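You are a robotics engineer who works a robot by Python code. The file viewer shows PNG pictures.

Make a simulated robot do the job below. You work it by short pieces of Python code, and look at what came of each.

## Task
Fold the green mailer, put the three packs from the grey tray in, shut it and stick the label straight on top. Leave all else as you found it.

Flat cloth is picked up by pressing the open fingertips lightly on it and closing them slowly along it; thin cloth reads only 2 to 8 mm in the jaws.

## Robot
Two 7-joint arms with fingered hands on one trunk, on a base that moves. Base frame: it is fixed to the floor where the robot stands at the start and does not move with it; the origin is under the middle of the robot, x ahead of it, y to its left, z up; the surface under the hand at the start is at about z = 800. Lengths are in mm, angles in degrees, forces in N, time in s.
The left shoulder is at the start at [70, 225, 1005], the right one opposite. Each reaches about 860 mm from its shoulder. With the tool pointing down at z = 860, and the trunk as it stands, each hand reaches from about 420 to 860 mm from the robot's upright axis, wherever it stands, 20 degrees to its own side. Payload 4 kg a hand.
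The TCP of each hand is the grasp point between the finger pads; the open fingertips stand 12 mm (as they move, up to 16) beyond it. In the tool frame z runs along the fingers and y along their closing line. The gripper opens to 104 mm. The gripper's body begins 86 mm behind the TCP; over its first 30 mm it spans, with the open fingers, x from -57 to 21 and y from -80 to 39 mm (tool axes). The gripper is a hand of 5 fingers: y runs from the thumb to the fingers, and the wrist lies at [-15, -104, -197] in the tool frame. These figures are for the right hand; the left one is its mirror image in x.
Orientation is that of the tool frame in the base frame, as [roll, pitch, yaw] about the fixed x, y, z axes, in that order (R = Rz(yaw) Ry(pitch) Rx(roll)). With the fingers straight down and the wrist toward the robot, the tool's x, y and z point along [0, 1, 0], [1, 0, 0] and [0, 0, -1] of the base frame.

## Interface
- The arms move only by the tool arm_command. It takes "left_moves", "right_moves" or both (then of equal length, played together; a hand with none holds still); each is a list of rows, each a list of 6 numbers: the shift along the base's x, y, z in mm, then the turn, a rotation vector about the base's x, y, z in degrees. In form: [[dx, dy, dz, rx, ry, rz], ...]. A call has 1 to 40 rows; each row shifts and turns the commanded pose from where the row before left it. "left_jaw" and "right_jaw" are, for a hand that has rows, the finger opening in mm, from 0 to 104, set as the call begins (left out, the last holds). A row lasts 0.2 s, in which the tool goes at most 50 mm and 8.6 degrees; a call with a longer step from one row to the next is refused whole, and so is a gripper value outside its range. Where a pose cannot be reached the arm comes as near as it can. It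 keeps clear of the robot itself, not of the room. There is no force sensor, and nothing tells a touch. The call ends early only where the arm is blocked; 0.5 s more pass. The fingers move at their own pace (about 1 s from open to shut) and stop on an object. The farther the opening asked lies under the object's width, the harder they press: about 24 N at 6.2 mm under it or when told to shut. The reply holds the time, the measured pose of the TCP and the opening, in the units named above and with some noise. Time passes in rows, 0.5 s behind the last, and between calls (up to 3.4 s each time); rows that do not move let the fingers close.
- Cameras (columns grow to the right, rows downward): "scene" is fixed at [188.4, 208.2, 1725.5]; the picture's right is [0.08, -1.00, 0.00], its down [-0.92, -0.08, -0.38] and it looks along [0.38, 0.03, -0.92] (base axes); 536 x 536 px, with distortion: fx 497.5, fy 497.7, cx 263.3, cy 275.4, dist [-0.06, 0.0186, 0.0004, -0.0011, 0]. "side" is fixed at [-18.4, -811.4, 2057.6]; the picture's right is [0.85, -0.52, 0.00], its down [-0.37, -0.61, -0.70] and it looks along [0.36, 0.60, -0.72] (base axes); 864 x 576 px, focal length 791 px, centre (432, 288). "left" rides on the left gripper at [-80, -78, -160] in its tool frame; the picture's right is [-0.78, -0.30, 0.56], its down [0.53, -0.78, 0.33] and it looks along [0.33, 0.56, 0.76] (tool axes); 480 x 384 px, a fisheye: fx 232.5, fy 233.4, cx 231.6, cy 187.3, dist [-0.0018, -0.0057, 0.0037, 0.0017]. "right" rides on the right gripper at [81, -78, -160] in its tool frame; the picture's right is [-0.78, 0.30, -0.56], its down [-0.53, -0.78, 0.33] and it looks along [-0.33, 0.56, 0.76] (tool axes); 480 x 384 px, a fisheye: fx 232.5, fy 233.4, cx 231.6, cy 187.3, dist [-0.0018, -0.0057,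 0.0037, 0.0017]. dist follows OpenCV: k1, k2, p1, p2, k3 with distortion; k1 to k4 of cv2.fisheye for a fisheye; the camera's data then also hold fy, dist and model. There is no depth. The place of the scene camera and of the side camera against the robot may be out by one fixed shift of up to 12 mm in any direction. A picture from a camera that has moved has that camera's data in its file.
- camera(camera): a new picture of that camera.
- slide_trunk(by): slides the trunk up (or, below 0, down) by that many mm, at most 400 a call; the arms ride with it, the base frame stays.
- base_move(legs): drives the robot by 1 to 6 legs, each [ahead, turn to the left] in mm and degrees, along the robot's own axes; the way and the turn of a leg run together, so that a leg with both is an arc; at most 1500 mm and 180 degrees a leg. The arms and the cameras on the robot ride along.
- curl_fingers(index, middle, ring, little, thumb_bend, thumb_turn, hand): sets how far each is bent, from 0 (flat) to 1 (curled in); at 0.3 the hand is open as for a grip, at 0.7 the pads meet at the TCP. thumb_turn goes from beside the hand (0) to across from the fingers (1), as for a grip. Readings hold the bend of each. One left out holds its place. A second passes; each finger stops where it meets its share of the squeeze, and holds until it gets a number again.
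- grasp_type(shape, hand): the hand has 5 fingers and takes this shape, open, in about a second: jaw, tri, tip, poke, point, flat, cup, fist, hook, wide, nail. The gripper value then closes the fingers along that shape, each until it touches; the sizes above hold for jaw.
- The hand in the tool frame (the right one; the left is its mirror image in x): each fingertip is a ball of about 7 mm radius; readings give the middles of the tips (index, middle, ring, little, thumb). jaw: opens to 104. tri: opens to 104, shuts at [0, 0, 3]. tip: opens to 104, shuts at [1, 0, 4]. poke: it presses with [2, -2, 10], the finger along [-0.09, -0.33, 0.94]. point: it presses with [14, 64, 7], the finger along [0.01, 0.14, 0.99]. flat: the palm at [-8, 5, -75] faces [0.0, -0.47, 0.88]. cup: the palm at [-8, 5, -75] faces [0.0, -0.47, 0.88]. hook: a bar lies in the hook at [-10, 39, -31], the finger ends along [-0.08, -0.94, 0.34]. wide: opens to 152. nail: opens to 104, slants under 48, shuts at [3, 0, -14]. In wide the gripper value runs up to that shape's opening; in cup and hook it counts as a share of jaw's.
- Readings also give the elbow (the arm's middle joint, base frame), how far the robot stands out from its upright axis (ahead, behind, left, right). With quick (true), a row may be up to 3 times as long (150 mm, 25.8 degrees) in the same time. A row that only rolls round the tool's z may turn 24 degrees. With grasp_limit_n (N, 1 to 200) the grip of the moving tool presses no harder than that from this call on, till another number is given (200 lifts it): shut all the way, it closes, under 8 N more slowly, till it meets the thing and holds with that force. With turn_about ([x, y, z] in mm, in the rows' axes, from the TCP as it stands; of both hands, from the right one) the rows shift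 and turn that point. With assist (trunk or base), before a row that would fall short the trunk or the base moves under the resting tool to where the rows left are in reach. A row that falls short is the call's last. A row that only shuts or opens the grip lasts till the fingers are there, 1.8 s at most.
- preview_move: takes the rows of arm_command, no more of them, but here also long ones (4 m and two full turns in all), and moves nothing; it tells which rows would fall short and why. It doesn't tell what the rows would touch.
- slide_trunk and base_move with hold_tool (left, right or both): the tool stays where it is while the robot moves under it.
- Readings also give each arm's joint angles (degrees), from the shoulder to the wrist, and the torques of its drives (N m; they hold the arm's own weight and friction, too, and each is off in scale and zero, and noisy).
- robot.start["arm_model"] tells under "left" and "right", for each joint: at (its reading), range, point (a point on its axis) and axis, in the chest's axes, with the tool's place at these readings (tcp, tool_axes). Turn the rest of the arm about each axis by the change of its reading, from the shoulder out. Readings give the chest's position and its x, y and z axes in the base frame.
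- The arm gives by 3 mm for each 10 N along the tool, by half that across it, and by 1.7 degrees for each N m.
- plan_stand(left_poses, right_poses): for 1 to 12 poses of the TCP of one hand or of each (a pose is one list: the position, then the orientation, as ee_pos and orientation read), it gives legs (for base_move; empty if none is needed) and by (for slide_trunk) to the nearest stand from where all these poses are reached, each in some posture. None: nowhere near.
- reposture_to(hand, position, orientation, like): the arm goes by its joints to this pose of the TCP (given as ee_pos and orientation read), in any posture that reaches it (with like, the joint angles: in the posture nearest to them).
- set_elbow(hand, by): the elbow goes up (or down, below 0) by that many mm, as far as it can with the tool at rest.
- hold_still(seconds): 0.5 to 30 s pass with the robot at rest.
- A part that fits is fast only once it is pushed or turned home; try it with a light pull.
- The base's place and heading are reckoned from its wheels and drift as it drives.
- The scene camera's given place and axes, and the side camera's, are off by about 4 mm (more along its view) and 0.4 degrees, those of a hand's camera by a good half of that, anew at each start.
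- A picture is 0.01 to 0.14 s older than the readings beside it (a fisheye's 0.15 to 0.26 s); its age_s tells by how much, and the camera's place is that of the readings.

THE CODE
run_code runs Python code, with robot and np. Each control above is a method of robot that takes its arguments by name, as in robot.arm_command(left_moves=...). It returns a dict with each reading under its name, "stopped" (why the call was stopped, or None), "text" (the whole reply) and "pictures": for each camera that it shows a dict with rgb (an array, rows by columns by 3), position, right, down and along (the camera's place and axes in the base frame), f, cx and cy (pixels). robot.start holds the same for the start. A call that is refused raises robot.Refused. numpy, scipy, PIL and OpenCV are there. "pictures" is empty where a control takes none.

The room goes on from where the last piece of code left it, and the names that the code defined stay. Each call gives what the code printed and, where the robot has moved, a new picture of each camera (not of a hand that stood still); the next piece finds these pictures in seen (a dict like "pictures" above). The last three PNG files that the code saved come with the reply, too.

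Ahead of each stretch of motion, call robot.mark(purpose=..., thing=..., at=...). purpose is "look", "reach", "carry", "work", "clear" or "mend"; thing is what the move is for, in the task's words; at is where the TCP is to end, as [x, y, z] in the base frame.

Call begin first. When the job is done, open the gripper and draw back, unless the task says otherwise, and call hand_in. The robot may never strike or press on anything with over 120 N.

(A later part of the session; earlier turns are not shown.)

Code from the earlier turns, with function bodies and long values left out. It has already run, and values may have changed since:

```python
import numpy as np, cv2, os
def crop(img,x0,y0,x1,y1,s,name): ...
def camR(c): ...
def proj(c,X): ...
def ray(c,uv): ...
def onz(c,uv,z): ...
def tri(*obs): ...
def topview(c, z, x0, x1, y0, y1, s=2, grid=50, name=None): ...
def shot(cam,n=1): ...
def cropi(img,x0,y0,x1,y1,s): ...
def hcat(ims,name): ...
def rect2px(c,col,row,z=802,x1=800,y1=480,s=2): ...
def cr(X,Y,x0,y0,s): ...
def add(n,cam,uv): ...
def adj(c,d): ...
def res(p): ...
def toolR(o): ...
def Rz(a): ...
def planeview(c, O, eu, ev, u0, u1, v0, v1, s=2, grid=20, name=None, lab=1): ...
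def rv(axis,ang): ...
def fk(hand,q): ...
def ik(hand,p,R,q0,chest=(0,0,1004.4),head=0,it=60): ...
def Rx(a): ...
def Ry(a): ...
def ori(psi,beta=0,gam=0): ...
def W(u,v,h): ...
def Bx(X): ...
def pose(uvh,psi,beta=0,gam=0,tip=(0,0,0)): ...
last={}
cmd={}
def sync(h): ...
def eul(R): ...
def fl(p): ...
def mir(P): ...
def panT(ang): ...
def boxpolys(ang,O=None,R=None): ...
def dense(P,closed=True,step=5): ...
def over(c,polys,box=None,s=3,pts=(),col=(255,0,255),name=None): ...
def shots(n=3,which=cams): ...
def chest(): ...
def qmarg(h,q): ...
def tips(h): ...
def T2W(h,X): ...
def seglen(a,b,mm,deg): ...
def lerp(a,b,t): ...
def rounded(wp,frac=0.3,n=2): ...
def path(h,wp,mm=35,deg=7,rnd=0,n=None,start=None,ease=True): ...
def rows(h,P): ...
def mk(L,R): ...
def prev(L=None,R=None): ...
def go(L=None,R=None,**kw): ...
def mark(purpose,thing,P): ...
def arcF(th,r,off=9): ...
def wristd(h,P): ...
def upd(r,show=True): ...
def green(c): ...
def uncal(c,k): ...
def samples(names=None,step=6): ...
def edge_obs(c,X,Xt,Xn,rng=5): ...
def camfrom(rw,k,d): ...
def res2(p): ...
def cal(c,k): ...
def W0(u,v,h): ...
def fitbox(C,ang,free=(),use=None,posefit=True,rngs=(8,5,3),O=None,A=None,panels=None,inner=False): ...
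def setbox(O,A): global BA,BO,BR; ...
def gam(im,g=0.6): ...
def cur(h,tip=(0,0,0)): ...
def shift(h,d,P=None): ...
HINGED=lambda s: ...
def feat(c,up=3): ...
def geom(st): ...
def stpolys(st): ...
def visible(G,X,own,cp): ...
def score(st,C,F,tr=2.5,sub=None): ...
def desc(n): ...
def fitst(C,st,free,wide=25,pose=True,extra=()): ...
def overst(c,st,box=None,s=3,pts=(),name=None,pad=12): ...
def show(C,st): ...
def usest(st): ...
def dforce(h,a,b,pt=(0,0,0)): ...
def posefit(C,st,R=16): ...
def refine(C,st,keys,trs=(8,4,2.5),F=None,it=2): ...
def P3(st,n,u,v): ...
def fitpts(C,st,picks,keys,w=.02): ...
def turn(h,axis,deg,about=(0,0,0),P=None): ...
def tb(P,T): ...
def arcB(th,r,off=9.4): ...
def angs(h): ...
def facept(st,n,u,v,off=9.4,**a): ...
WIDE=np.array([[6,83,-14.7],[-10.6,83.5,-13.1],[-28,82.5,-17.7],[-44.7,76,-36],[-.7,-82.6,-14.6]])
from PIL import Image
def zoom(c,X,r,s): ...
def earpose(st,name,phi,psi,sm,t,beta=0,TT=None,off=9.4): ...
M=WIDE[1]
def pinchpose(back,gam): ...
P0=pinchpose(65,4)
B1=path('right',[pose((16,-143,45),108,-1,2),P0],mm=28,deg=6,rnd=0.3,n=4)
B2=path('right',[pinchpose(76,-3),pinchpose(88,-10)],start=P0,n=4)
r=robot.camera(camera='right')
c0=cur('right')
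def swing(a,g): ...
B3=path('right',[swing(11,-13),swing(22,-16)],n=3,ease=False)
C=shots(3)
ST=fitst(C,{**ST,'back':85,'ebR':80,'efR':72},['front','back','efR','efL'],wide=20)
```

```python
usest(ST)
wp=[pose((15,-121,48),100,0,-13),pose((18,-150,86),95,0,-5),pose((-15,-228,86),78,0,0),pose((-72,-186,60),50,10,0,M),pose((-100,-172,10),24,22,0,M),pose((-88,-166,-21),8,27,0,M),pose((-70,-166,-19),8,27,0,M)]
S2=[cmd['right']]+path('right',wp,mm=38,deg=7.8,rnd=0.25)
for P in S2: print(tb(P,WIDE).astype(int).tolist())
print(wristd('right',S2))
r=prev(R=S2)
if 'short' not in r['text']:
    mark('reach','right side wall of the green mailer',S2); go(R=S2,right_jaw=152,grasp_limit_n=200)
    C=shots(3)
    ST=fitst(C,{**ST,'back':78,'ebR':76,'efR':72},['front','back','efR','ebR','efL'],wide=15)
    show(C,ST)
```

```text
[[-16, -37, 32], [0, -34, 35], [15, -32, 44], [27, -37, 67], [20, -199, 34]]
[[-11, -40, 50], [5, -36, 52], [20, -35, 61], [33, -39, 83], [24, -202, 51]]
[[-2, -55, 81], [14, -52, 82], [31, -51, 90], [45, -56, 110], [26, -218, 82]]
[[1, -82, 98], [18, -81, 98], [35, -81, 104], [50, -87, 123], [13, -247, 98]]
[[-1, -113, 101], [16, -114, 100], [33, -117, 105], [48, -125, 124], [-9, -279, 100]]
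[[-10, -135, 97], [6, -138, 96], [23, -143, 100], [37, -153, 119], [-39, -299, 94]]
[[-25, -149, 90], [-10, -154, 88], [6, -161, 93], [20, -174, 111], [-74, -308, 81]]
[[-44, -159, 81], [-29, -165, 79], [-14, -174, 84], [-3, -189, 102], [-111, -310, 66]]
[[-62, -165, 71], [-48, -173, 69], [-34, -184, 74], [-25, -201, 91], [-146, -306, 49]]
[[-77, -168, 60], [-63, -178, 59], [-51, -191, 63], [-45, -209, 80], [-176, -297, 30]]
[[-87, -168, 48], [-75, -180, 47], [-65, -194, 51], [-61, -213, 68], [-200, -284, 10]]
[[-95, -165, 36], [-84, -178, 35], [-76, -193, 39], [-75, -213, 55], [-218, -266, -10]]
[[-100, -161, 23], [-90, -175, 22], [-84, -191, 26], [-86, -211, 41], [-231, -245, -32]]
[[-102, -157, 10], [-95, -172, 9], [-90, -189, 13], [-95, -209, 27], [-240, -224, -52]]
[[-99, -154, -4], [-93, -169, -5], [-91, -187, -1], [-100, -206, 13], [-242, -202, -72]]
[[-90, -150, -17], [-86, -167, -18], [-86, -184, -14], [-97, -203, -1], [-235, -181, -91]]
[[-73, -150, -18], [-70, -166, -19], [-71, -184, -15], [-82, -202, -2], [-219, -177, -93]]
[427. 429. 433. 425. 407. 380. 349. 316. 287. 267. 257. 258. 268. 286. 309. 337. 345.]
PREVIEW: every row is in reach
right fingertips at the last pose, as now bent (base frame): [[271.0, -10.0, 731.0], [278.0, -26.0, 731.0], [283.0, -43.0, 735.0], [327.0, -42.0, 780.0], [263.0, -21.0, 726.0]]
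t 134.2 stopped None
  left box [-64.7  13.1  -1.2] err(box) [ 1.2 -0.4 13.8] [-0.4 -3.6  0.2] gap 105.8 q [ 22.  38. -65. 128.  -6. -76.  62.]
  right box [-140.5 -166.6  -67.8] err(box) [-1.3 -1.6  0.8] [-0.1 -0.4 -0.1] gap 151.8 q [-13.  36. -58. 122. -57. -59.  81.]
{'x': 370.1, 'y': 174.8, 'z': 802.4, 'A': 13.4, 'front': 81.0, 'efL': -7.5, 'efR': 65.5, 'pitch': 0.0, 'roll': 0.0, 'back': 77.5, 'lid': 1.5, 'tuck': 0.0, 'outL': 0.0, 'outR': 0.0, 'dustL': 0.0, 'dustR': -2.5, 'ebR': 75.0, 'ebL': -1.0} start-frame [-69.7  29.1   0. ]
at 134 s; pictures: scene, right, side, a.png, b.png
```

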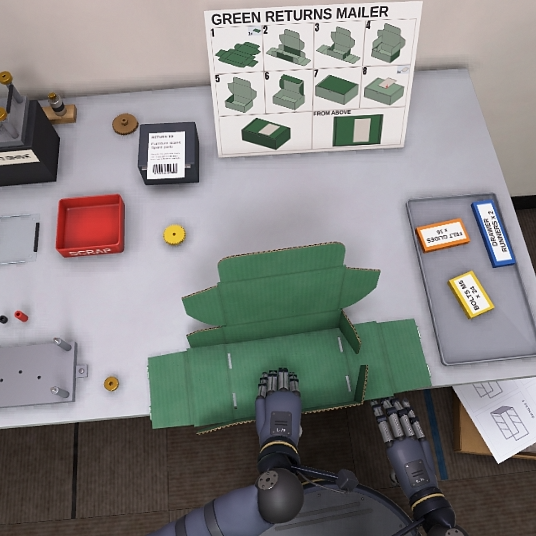

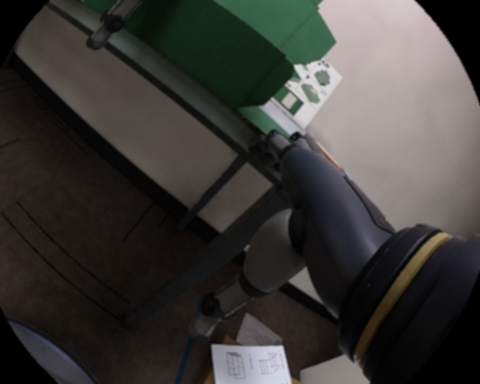

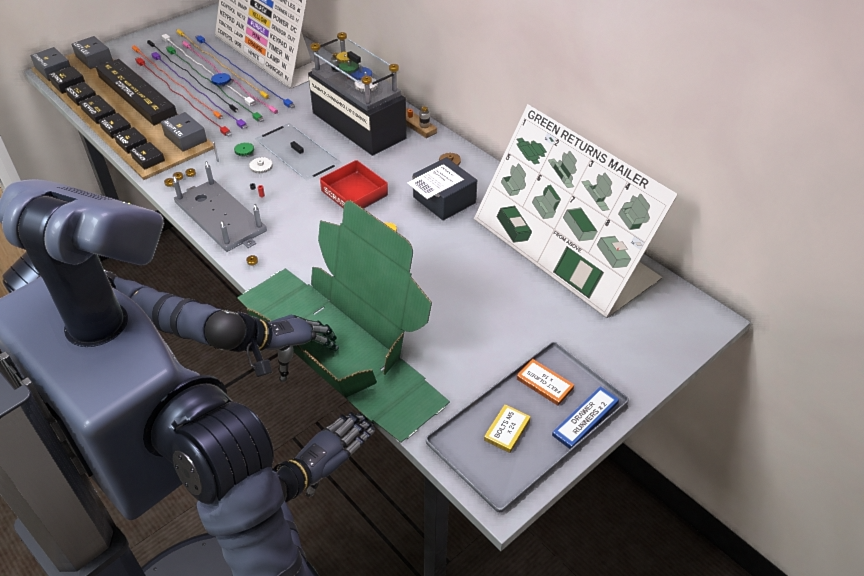

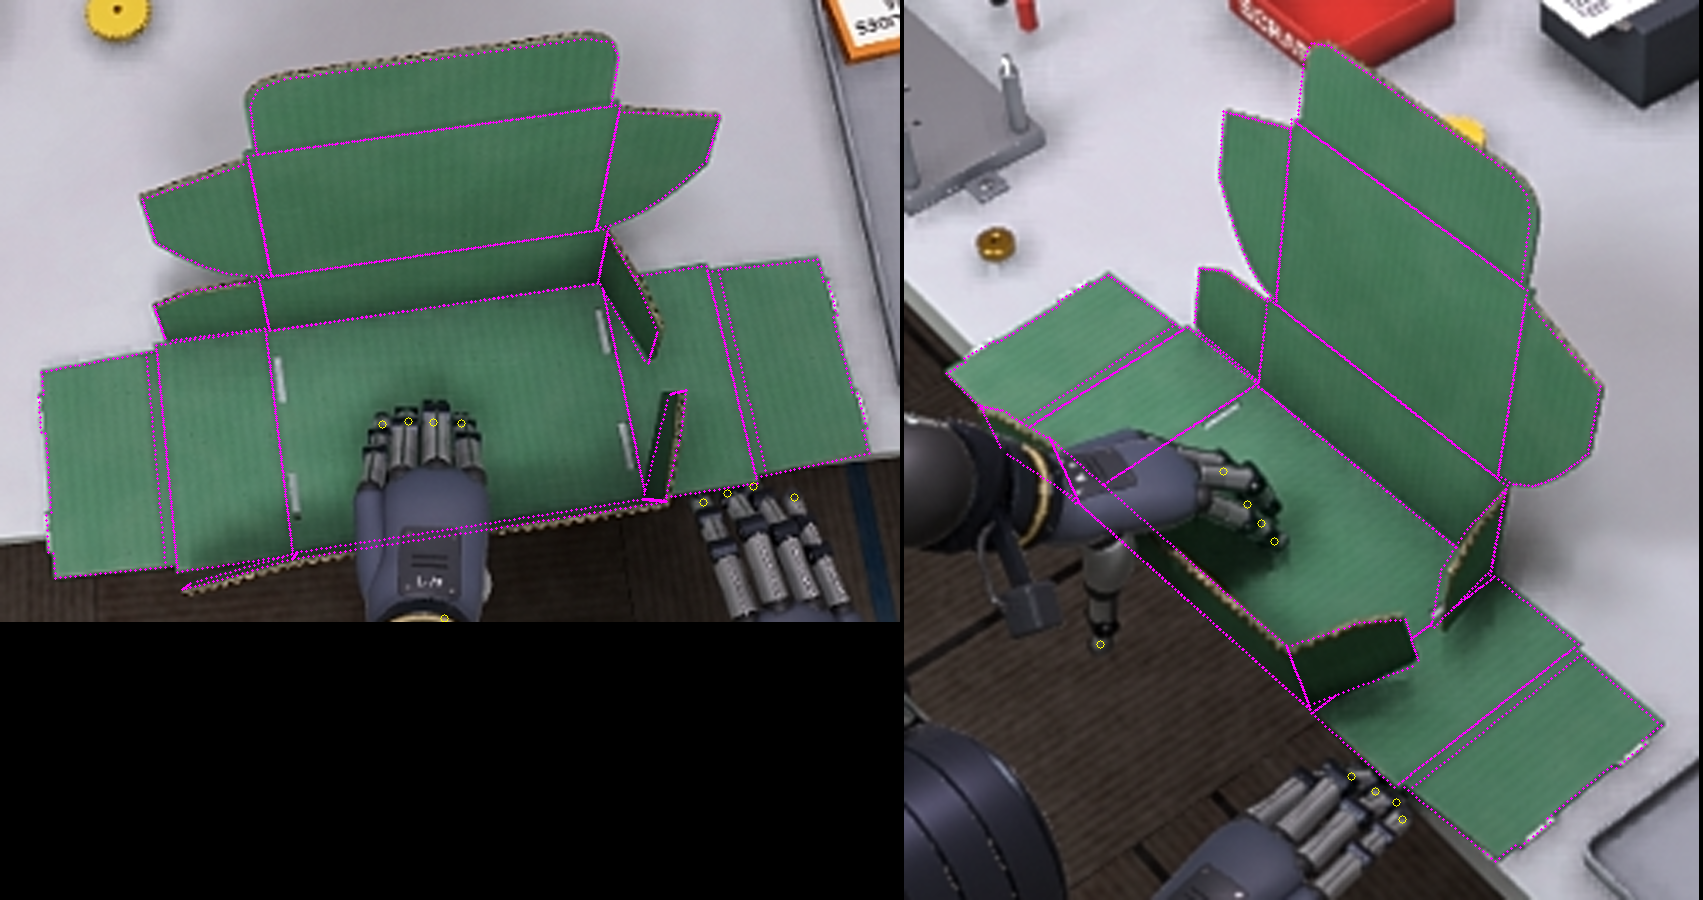

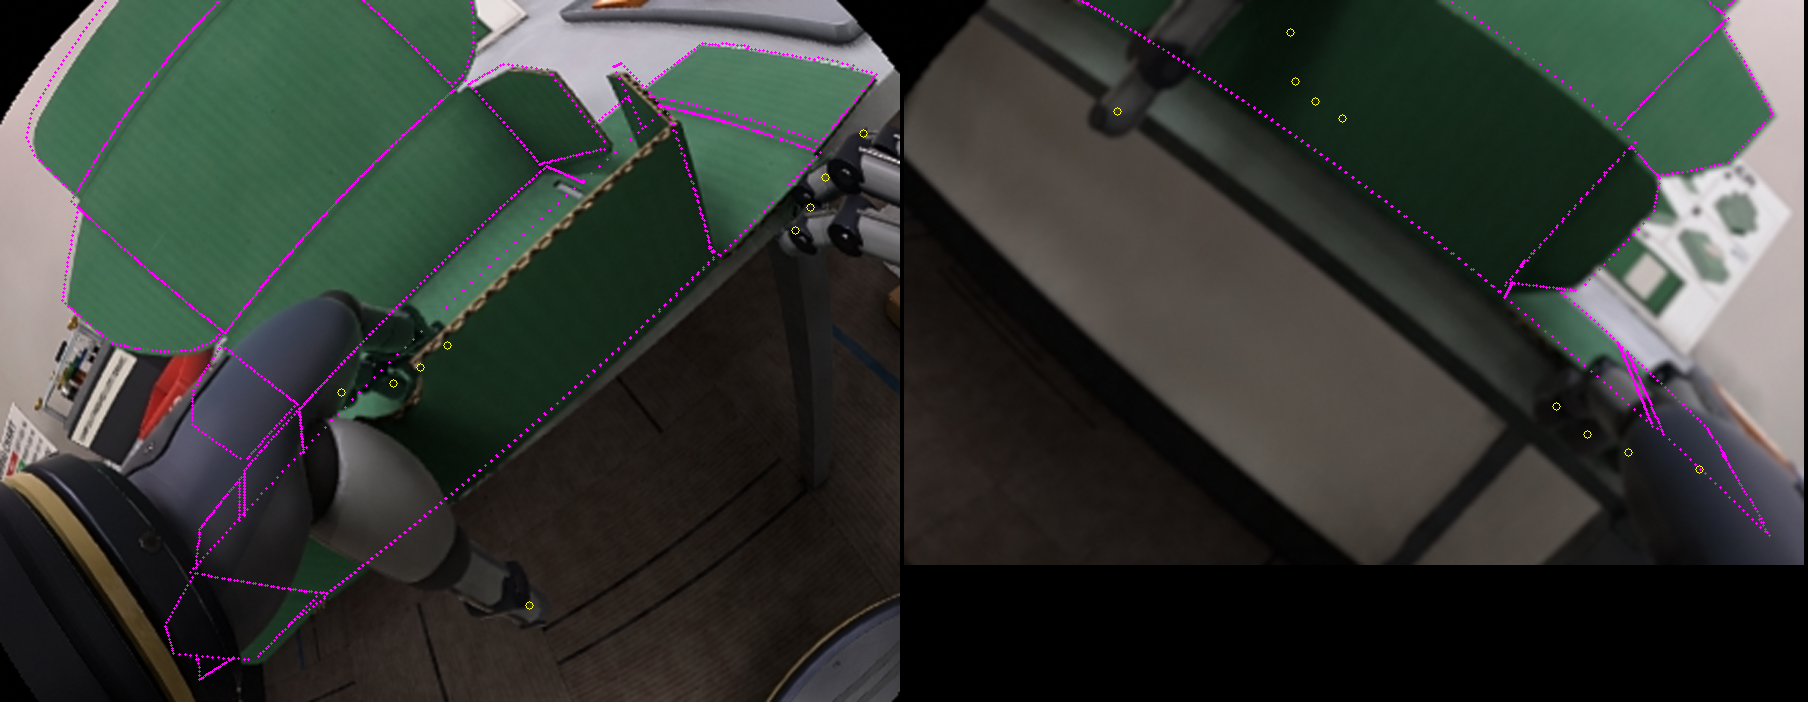

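```python
usest({**ST,'A':13.2})
I=WIDE[0]
kn=[((-70.5,-151,-9),8,27),((-70,-155,4),9,27),((-64,-160,14),16,27),((-60,-158,27),27,26),((-54,-150,39),40,23),((-43,-139,49),56,17),((-30,-127,56),73,11),((-18,-117,59),90,8)]
wp=[pose(p,ps,be,0,I) for p,ps,be in kn]
S3a=path('right',wp[:3],mm=8,deg=6,ease=False)
S3b=path('right',wp[3:],mm=14,deg=7,start=S3a[-1],ease=False)
S3=S3a+S3b
for P in S3: print(tb(P,WIDE).astype(int).tolist())
print(wristd('right',S3))
r=prev(R=S3)
if 'short' not in r['text']:
    mark('work','right side wall of the green mailer',S3); go(R=S3)
    C=shots(3)
    ST=fitst(C,{**ST,'outR':88,'ebR':88,'efR':88,'topR':0,'inR':0},['outR','front','back'],wide=15)
    show(C,ST)
```

```text
[[-72, -151, -12], [-68, -167, -13], [-69, -184, -9], [-80, -203, 4], [-217, -177, -87]]
[[-70, -152, -5], [-67, -168, -6], [-67, -186, -3], [-79, -205, 11], [-215, -180, -80]]
[[-70, -154, 1], [-66, -170, 0], [-67, -188, 4], [-78, -207, 17], [-215, -183, -74]]
[[-69, -156, 6], [-64, -172, 5], [-64, -190, 9], [-75, -209, 22], [-212, -190, -69]]
[[-66, -158, 10], [-61, -174, 9], [-60, -192, 13], [-70, -211, 26], [-208, -199, -65]]
[[-64, -160, 14], [-58, -176, 13], [-56, -193, 16], [-65, -213, 30], [-204, -207, -61]]
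[[-61, -159, 22], [-54, -174, 20], [-50, -191, 24], [-57, -212, 38], [-196, -222, -52]]
[[-59, -157, 29], [-50, -171, 28], [-44, -187, 31], [-48, -209, 45], [-186, -235, -43]]
[[-56, -153, 35], [-45, -166, 33], [-38, -181, 37], [-39, -203, 51], [-175, -245, -33]]
[[-53, -149, 40], [-41, -161, 39], [-31, -175, 43], [-30, -196, 57], [-163, -255, -23]]
[[-48, -144, 44], [-35, -155, 42], [-24, -168, 47], [-20, -189, 62], [-148, -264, -13]]
[[-44, -140, 48], [-30, -149, 46], [-18, -162, 50], [-11, -181, 66], [-132, -271, -3]]
[[-40, -136, 51], [-25, -143, 49], [-11, -154, 53], [-2, -172, 69], [-114, -277, 6]]
[[-35, -131, 53], [-20, -137, 52], [-5, -146, 56], [6, -163, 72], [-95, -281, 14]]
[[-31, -128, 56], [-15, -132, 54], [1, -139, 58], [14, -154, 75], [-75, -284, 23]]
[[-26, -123, 57], [-10, -126, 55], [7, -131, 60], [21, -144, 77], [-54, -284, 28]]
[[-22, -120, 58], [-6, -121, 56], [12, -124, 61], [27, -135, 78], [-33, -283, 32]]
[[-18, -117, 59], [-1, -116, 57], [16, -118, 62], [33, -127, 79], [-11, -281, 36]]
[340. 334. 327. 321. 316. 312. 305. 301. 301. 304. 312. 322. 337. 354. 373. 394. 416. 438.]
PREVIEW: every row is in reach
right fingertips at the last pose, as now bent (base frame): [[380.0, 56.0, 861.0], [396.0, 60.0, 860.0], [412.0, 65.0, 864.0], [432.0, 61.0, 884.0], [423.0, -103.0, 838.0]]
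t 138.3 stopped None
  left box [-61.4  14.6   0.5] err(box) [ 4.6  0.7 15.5] [-0.1 -3.9  0.8] gap 104.6 q [ 22.  38. -65. 129.  -6. -76.  62.]
  right box [ -12.8 -204.5   29.6] err(box) [-0.8 -7.3 -3.3] [-0.1 -0.   0.6] gap 150.9 q [  76.   54. -102.  101.  120.  -40.  -65.]
{'x': 346.1, 'y': 208.2, 'z': 802.4, 'A': 16.6, 'front': 85.0, 'efL': -7.5, 'efR': 88.0, 'pitch': 0.0, 'roll': 0.0, 'back': 65.5, 'lid': 1.5, 'tuck': 0.0, 'outL': 0.0, 'outR': 92.0, 'dustL': 0.0, 'dustR': -2.5, 'ebR': 88.0, 'ebL': -1.0, 'topR': 0.0, 'inR': 0.0} start-frame [-84.1  67.6   0. ]
at 138 s; pictures: scene, right, left, side, a.png, b.png
```

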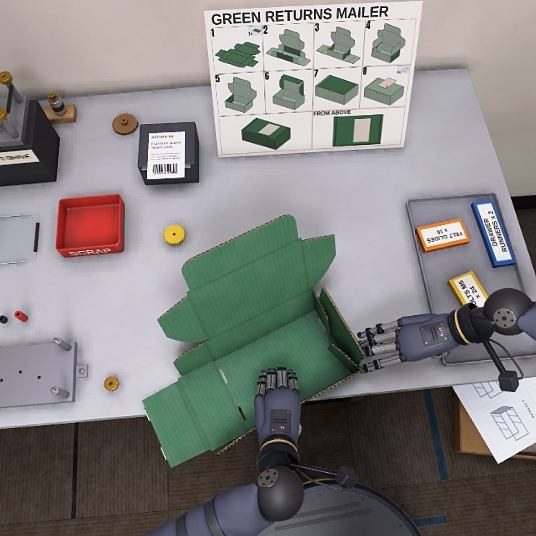

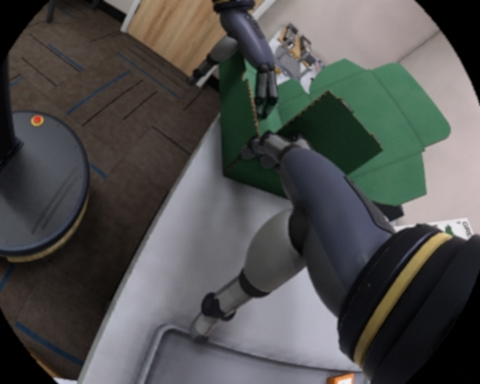

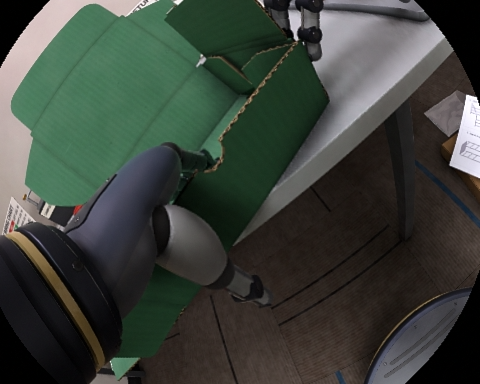

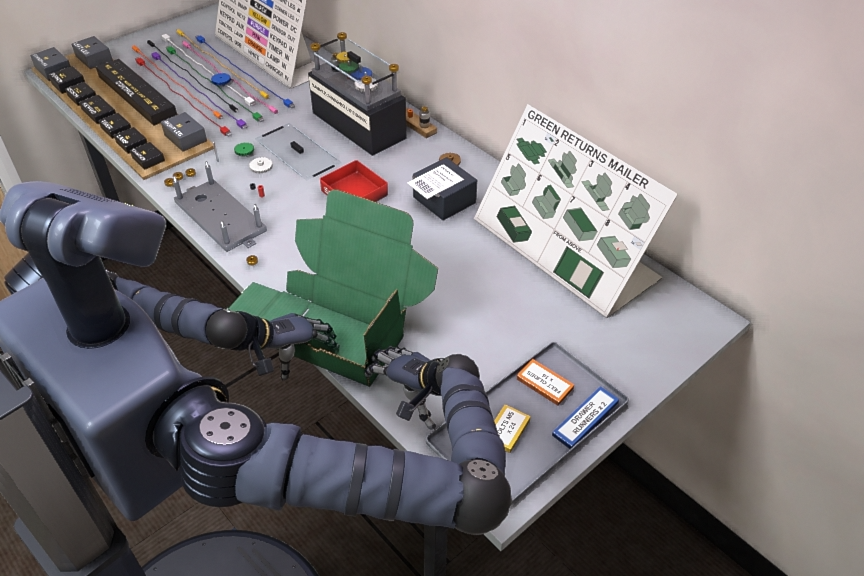

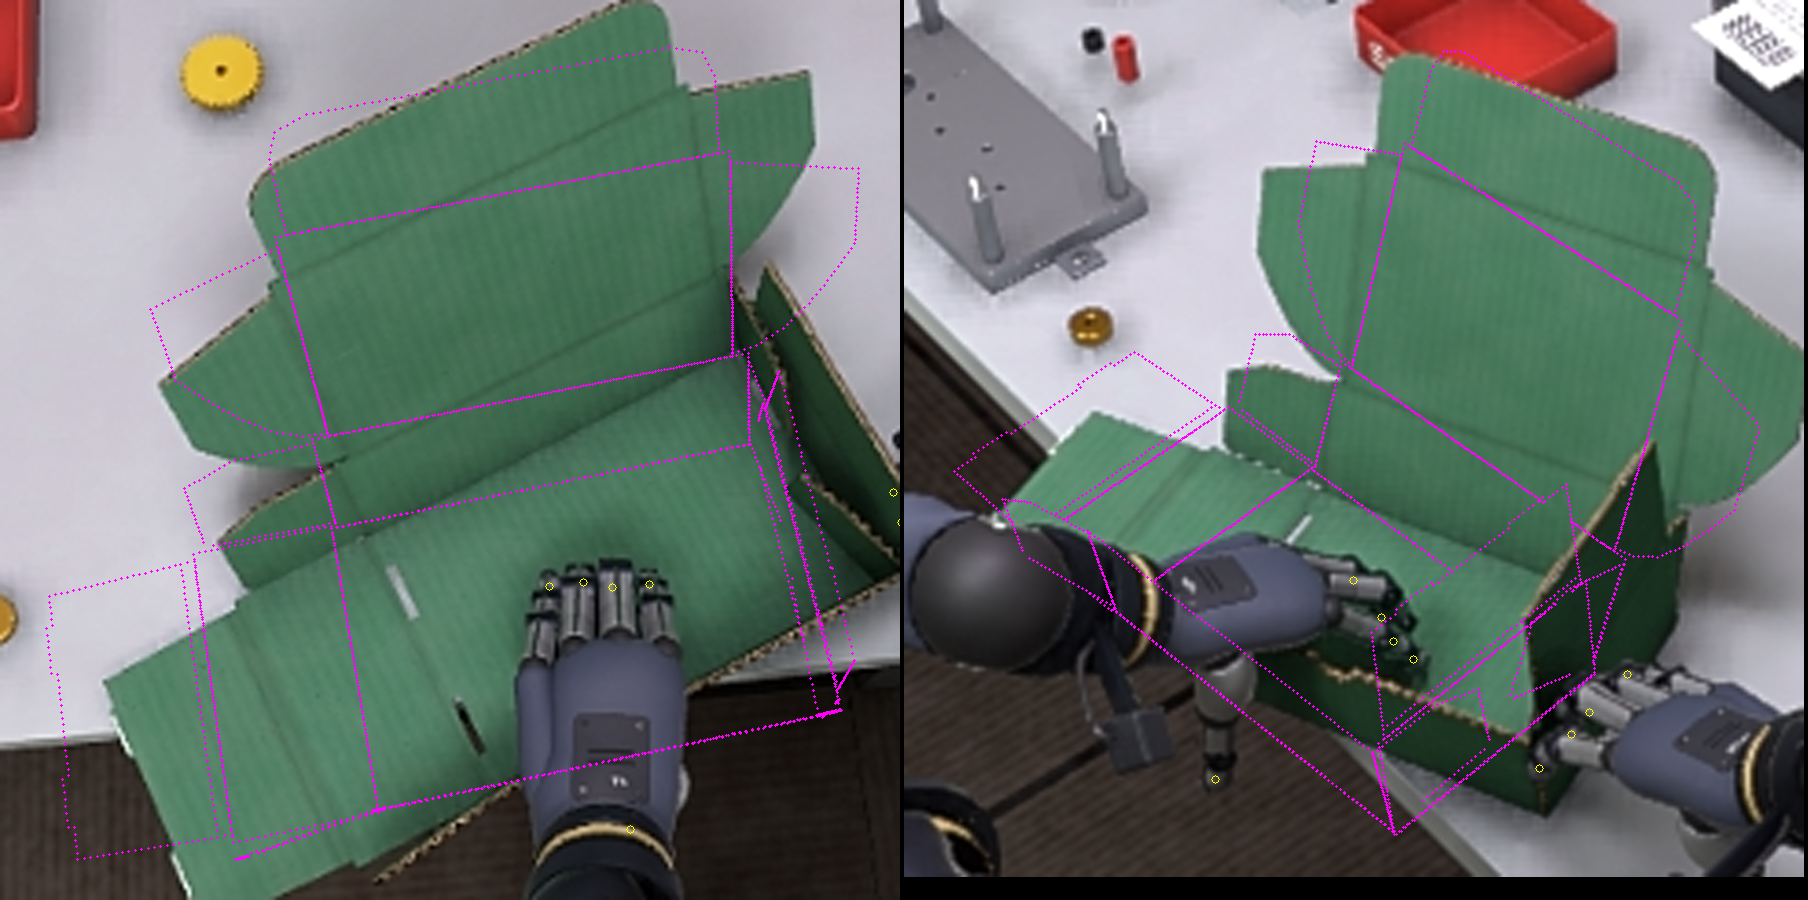

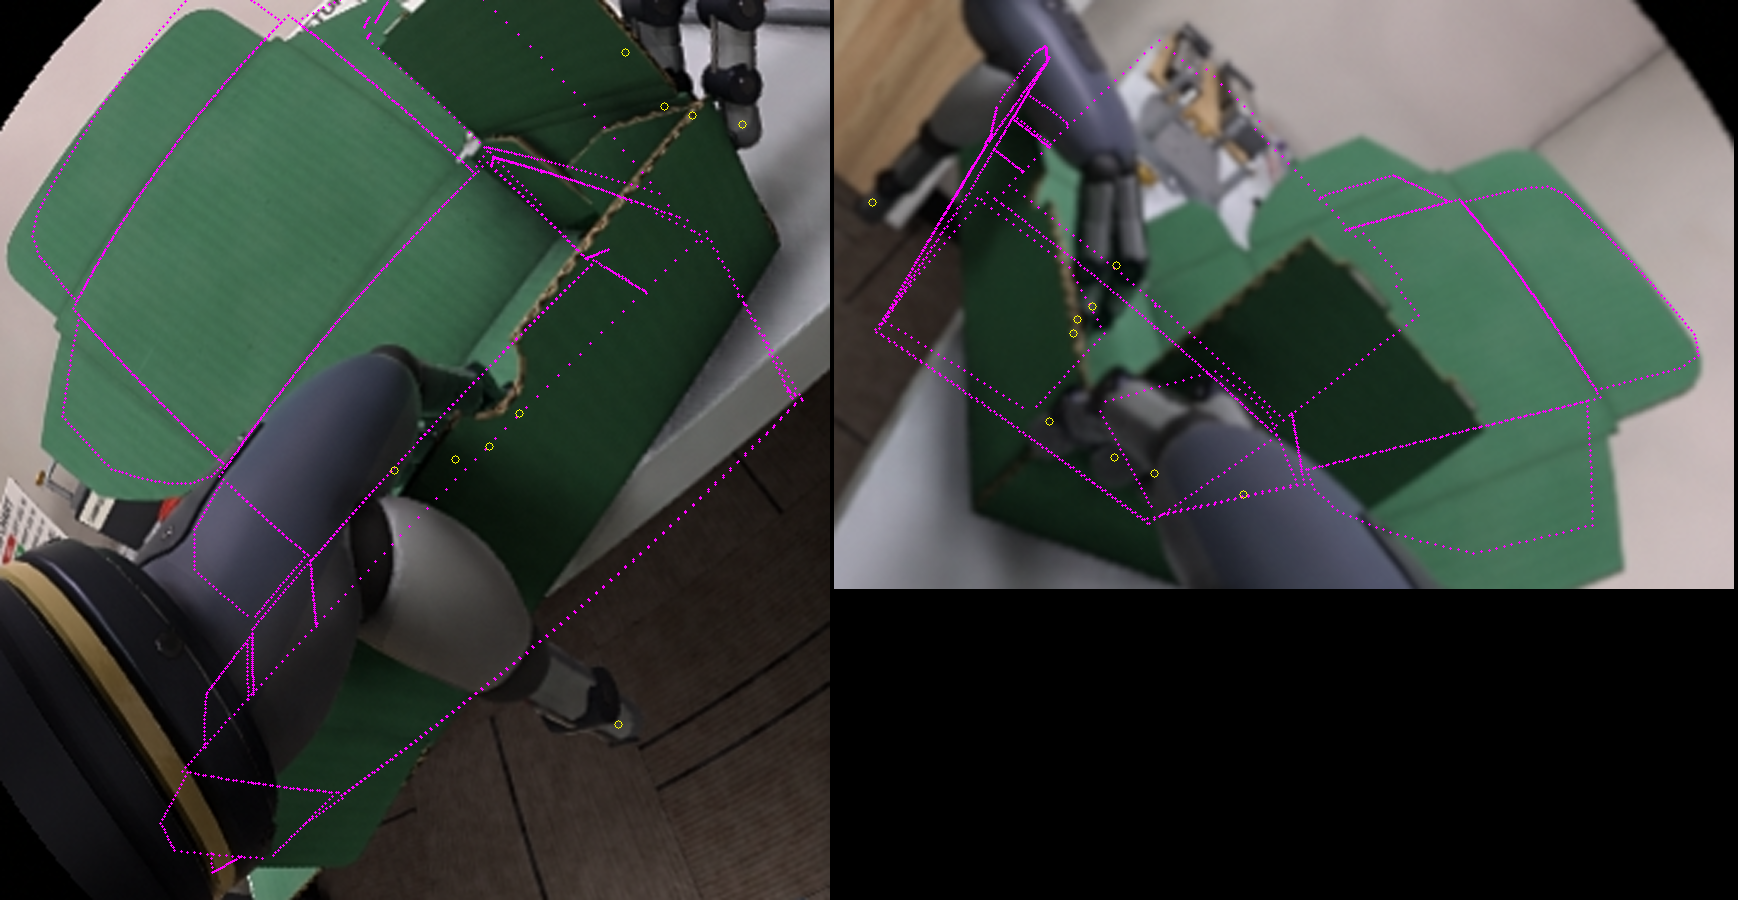

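```python
best=None
F={k:feat(c) for k,c in C.items()}
for A in np.arange(24,40,2.):
  for dx in np.arange(-10,21,5.):
    for dy in np.arange(-15,16,5.):
        s={**ST,'x':372+dx,'y':175+dy,'A':A,'front':83,'back':77,'outR':88}
        sc=score(s,C,F,6)
        if best is None or sc<best[0]: best=(sc,s)
print(best)
ST=fitst(C,best[1],['outR','front','back','efR','ebR','efL'],wide=12)
show(C,ST)
```

```text
(np.float32(-179.71504), {'x': np.float64(377.0), 'y': np.float64(190.0), 'z': np.float64(802.4158534245901), 'A': np.float64(32.0), 'front': 83, 'efL': np.float64(-7.5), 'efR': 88, 'pitch': 0, 'roll': 0, 'back': 77, 'lid': np.float64(1.5), 'tuck': 0, 'outL': 0, 'outR': 88, 'dustL': 0, 'dustR': np.float64(-2.5), 'ebR': 88, 'ebL': np.float64(-1.0), 'topR': 0, 'inR': 0})
{'x': 375.2, 'y': 185.6, 'z': 802.4, 'A': 31.9, 'front': 86.0, 'efL': -0.5, 'efR': 98.5, 'pitch': 0.0, 'roll': 0.0, 'back': 68.0, 'lid': 1.5, 'tuck': 0.0, 'outL': 0.0, 'outR': 93.0, 'dustL': 0.0, 'dustR': -2.5, 'ebR': 95.0, 'ebL': -1.0, 'topR': 0.0, 'inR': 0.0} start-frame [-62.   38.2   0. ]
at 138 s; pictures: a.png, b.png
```

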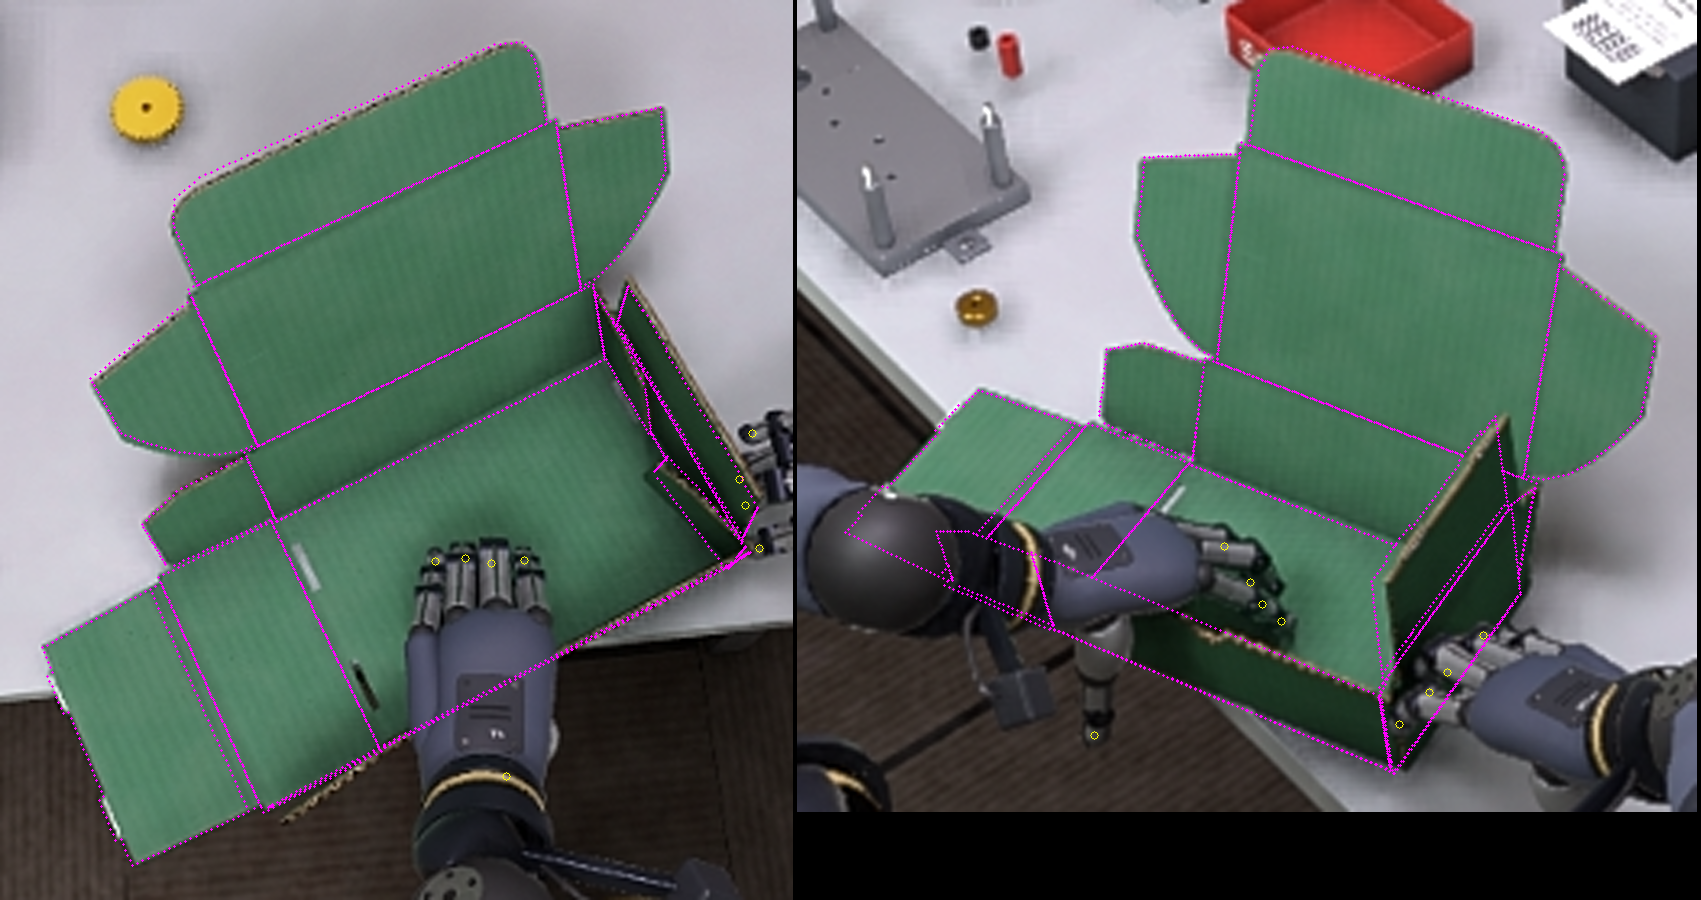

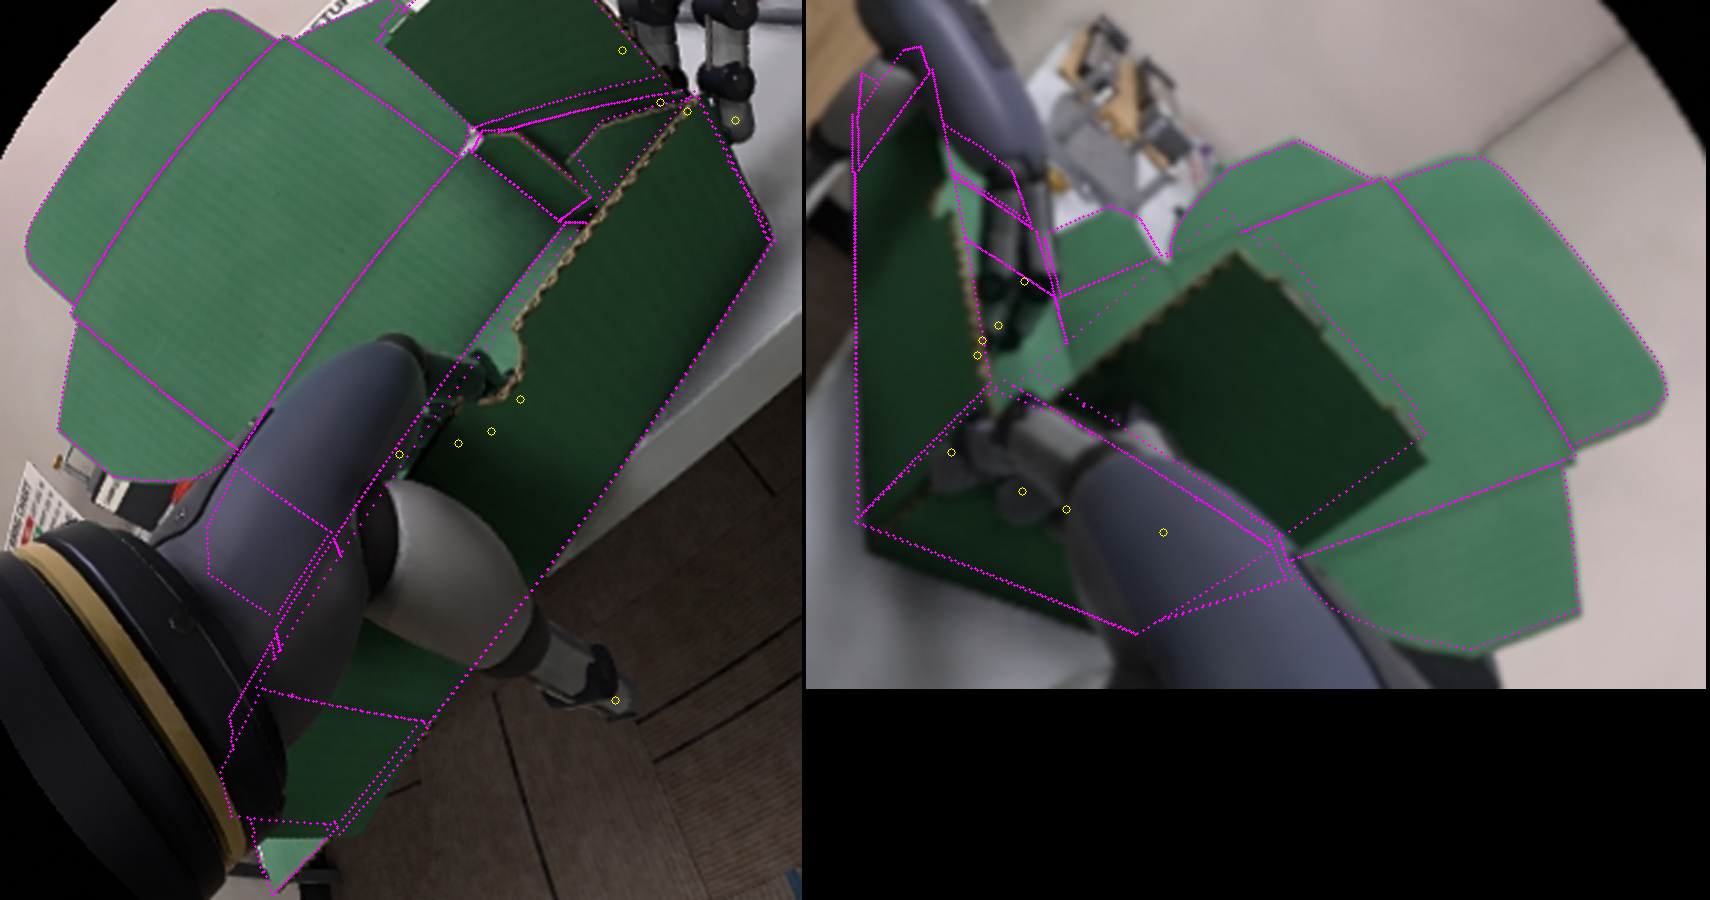

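```python
def zoomg(c,X,r,s,g=0.6,grid=True):
    x,y=np.ravel(proj(c,np.array(X)))[:2]; x0,y0=int(x-r),int(y-r)
    im=Image.fromarray(np.clip(c['rgb'],0,255).astype('uint8')).crop((x0,y0,x0+2*r,y0+2*r)).resize((2*r*s,2*r*s),Image.BICUBIC)
    a=((np.array(im)/255.)**g*255).astype('uint8').copy()
    if grid:
        for i in range((x0//20+1)*20,x0+2*r,20):
            cv2.line(a,(int((i-x0+.5)*s),0),(int((i-x0+.5)*s),8),(255,255,0),1);cv2.putText(a,str(i),(int((i-x0)*s)-10,20),0,.4,(255,255,0),1)
        for j in range((y0//20+1)*20,y0+2*r,20):
            cv2.line(a,(0,int((j-y0+.5)*s)),(8,int((j-y0+.5)*s)),(255,255,0),1);cv2.putText(a,str(j),(10,int((j-y0)*s)+5),0,.4,(255,255,0),1)
    print('origin',x0,y0,'scale',s)
    return a
usest(ST)
C=shots(4)
X=W(0,-111,60)
hcat([zoomg(C['scene'],X,56,8),zoomg(C['side'],X,64,7)],'a.png')
hcat([zoomg(C['left'],X,112,4),zoomg(C['right'],X,112,4)],'b.png')
for k in ['left','right']: print(k,C[k]['position'],Bx(C[k]['position']))
print(cmd['right'][0]+cmd['right'][1]@np.array([81,-78,-160]), np.array(last['right_ee_pos'])+toolR(last['right_orientation'])@np.array([81,-78,-160]))
```

```text
origin 282 278 scale 8
origin 317 278 scale 7
origin 133 -55 scale 4
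origin 188 49 scale 4
left [203.81  90.43 937.2 ] [-195.79    9.7   134.78]
right [ 352.59 -143.71  978.  ] [-193.19 -267.7   175.58]
[ 347.35 -135.27  982.89] [ 349.41 -142.91  979.76]
at 138 s; pictures: a.png, b.png
```

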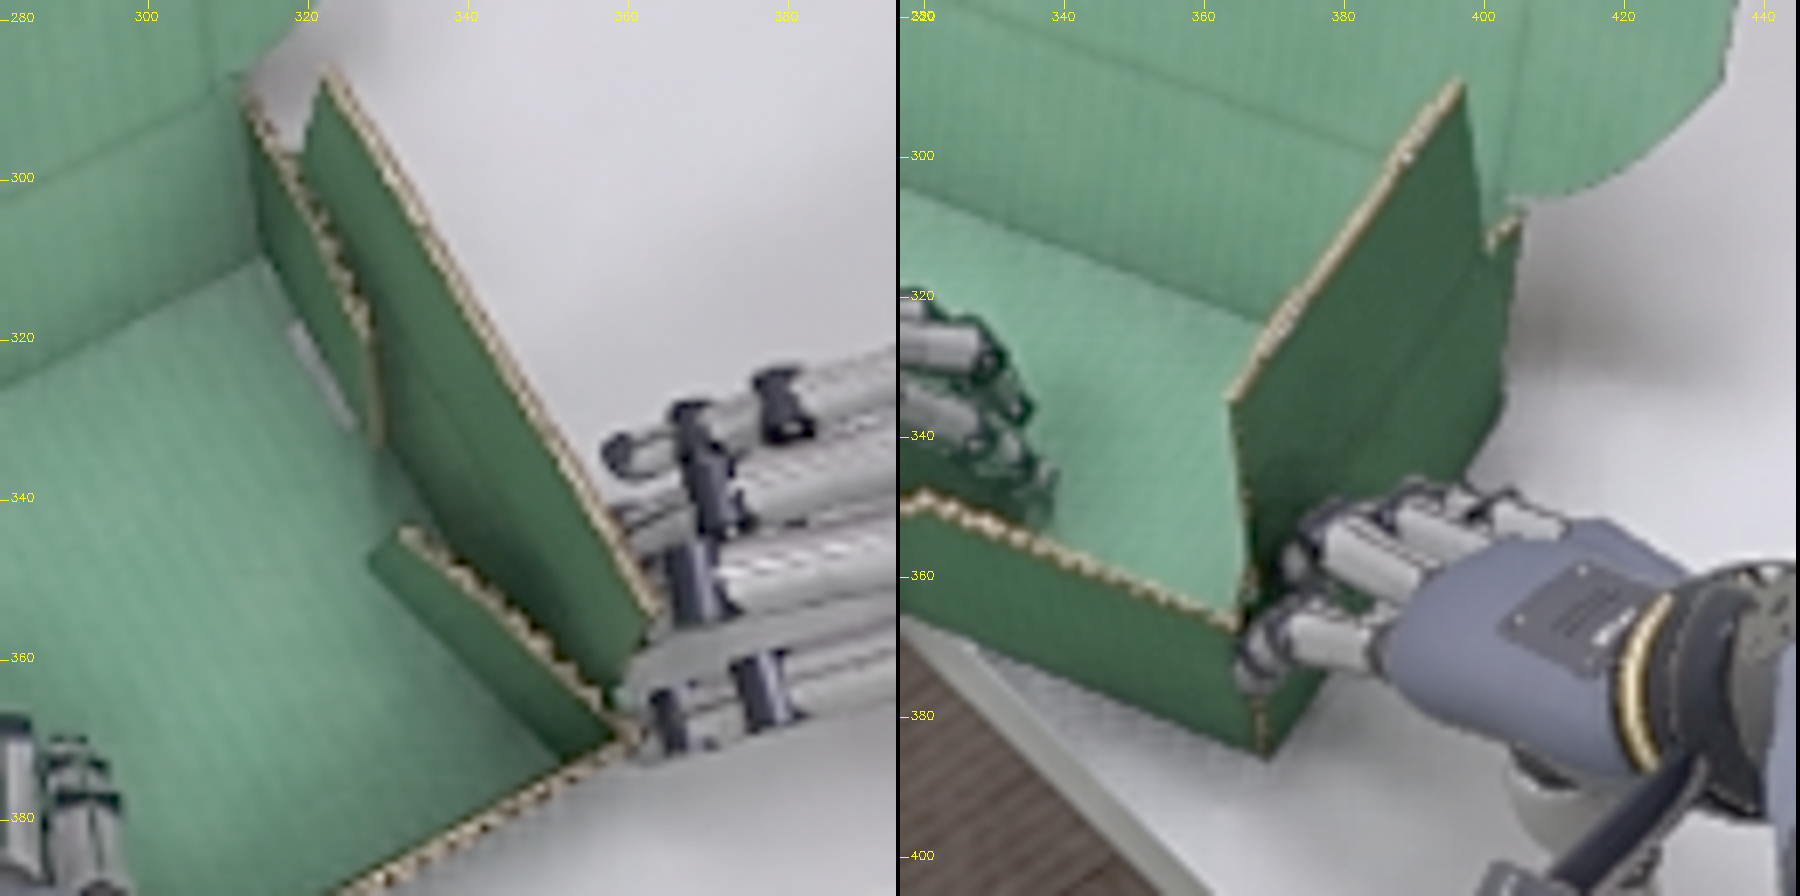

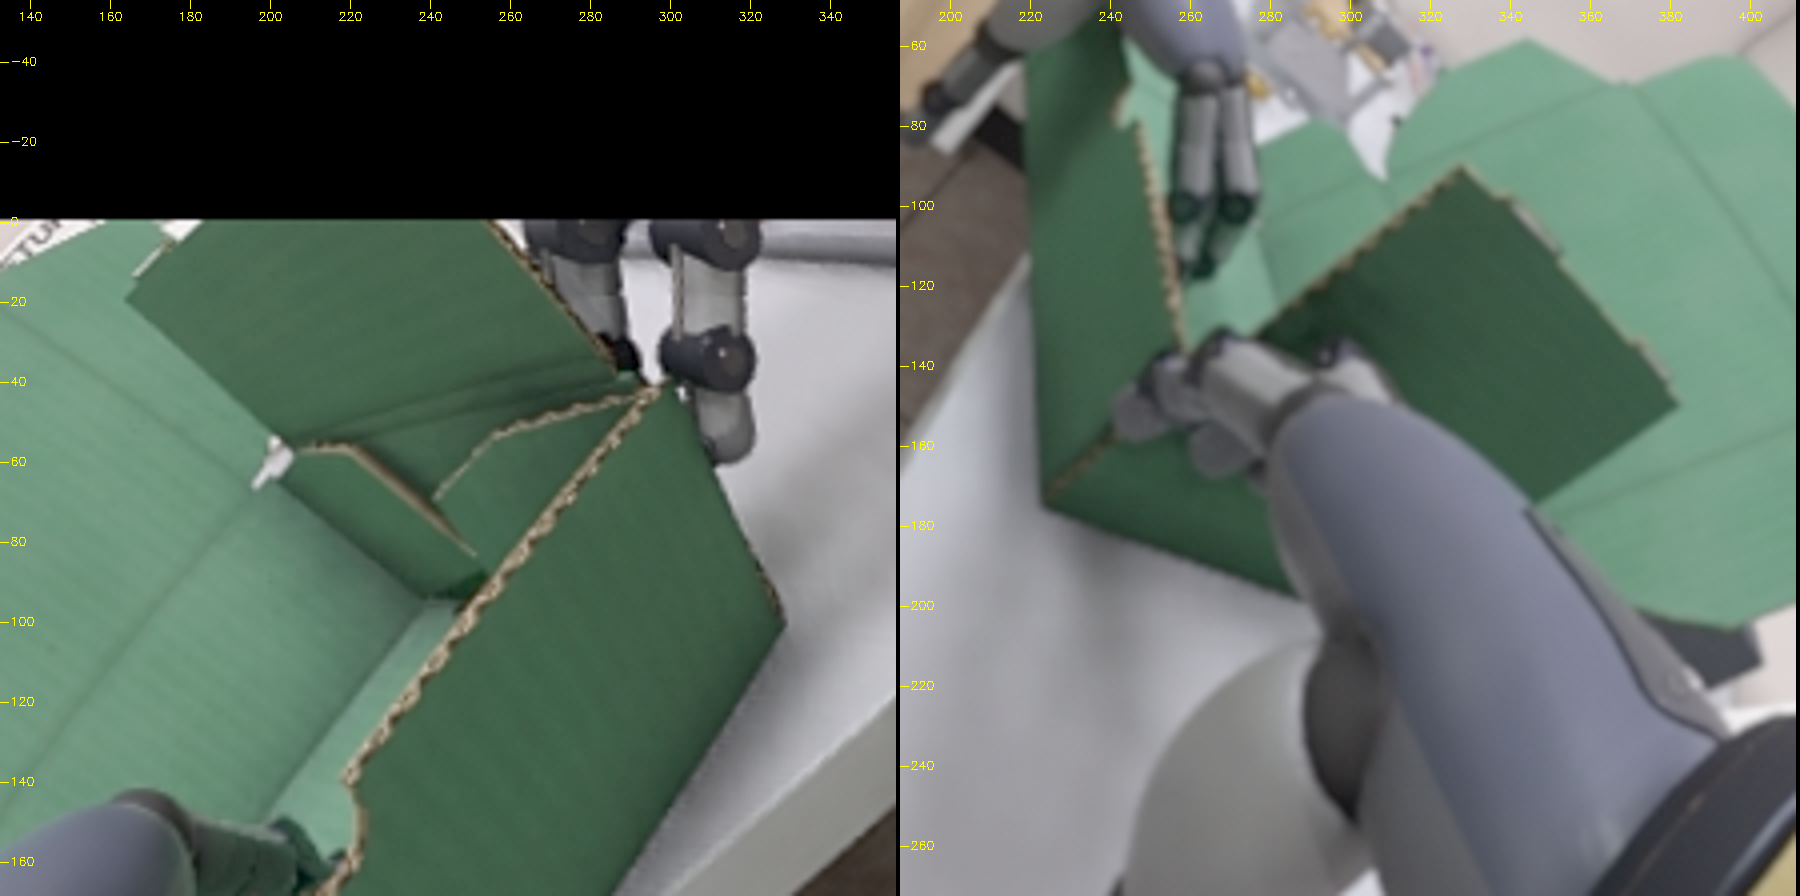

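```python
picks=[('scene','inR',65,-258,(322.5,286.3)),('scene','inR',-65,-258,(363.8,354.4)),('scene','base',71,-109,(313.8,310.3)),('scene','efR',-123,-176,(332.1,343.8)),('scene','efR',-72,-176,(327.8,347.5)),('scene','front',-141,-109,(360.9,370)),
('side','inR',65,-258,(396.5,289.6)),('side','inR',-65,-258,(363.9,334.6)),('side','front',-141,-109,(365.1,366.8)),('side','base',-72,-112,(369.1,386.1)),('side','base',72,-112,(402.9,334.6)),
('left','base',-72,-112,(329,100)),('left','inR',65,-258,(164,19)),('left','front',-141,-109,(296.3,41.5)),('left','base',71,-109,(238.8,94.5))]
pr=[('right','base',-72,-112,(223.3,175.5)),('right','inR',-65,-258,(328.3,90.3)),('right','inR',65,-258,(382,149.8))]
print(list(geom(ST).keys()))
s=fitpts(C,ST,picks,['x','y','A','z','roll','outR','front','efR'])
for k,n,u,v,uv in picks+pr: print(k,n,u,v,(np.ravel(proj(C[k],P3(s,n,u,v)))[:2]-uv).round(1))
print(last['right_orientation'],last['right_joint angles'],last['right_elbow'])
```

```text
['base', 'front', 'back', 'lid', 'tuck', 'ebL', 'efL', 'outL', 'topL', 'inL', 'dustL', 'ebR', 'efR', 'outR', 'topR', 'inR', 'dustR']
rms 0.83 {'x': 379.3, 'y': 185.0, 'z': 795.8, 'A': 33.0, 'front': 83.7, 'efL': -0.5, 'efR': 104.9, 'pitch': 0.0, 'roll': -1.8, 'back': 68.0, 'lid': 1.5, 'tuck': 0.0, 'outL': 0.0, 'outR': 90.4, 'dustL': 0.0, 'dustR': -2.5, 'ebR': 95.0, 'ebL': -1.0, 'topR': 0.0, 'inR': 0.0}
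scene inR 65 -258 [ 0.  -0.2]
scene inR -65 -258 [-0.1 -1.3]
scene base 71 -109 [ 0.6 -0.9]
scene efR -123 -176 [-0.9 -0.9]
scene efR -72 -176 [-0.7 -0.8]
scene front -141 -109 [-0.6 -0.3]
side inR 65 -258 [-0.3 -0.4]
side inR -65 -258 [-0.  0.]
side front -141 -109 [-1.9 -0.6]
side base -72 -112 [0.  0.9]
side base 72 -112 [-0.6  2.5]
left base -72 -112 [0.4 0.4]
left inR 65 -258 [-1.3 -0.8]
left front -141 -109 [ 0.8 -0.7]
left base 71 -109 [1.2 1.9]
right base -72 -112 [-1.3 -2.2]
right inR -65 -258 [-0.1 -2.6]
right inR 65 -258 [ 0.2 -2.9]
[172.1, 0.0, -166.2] [76.4, 53.8, -102.2, 100.8, 120.5, -39.9, -65.3] [312.5, -401.3, 1127.2]
at 138 s; pictures: none, as the robot has not moved
```

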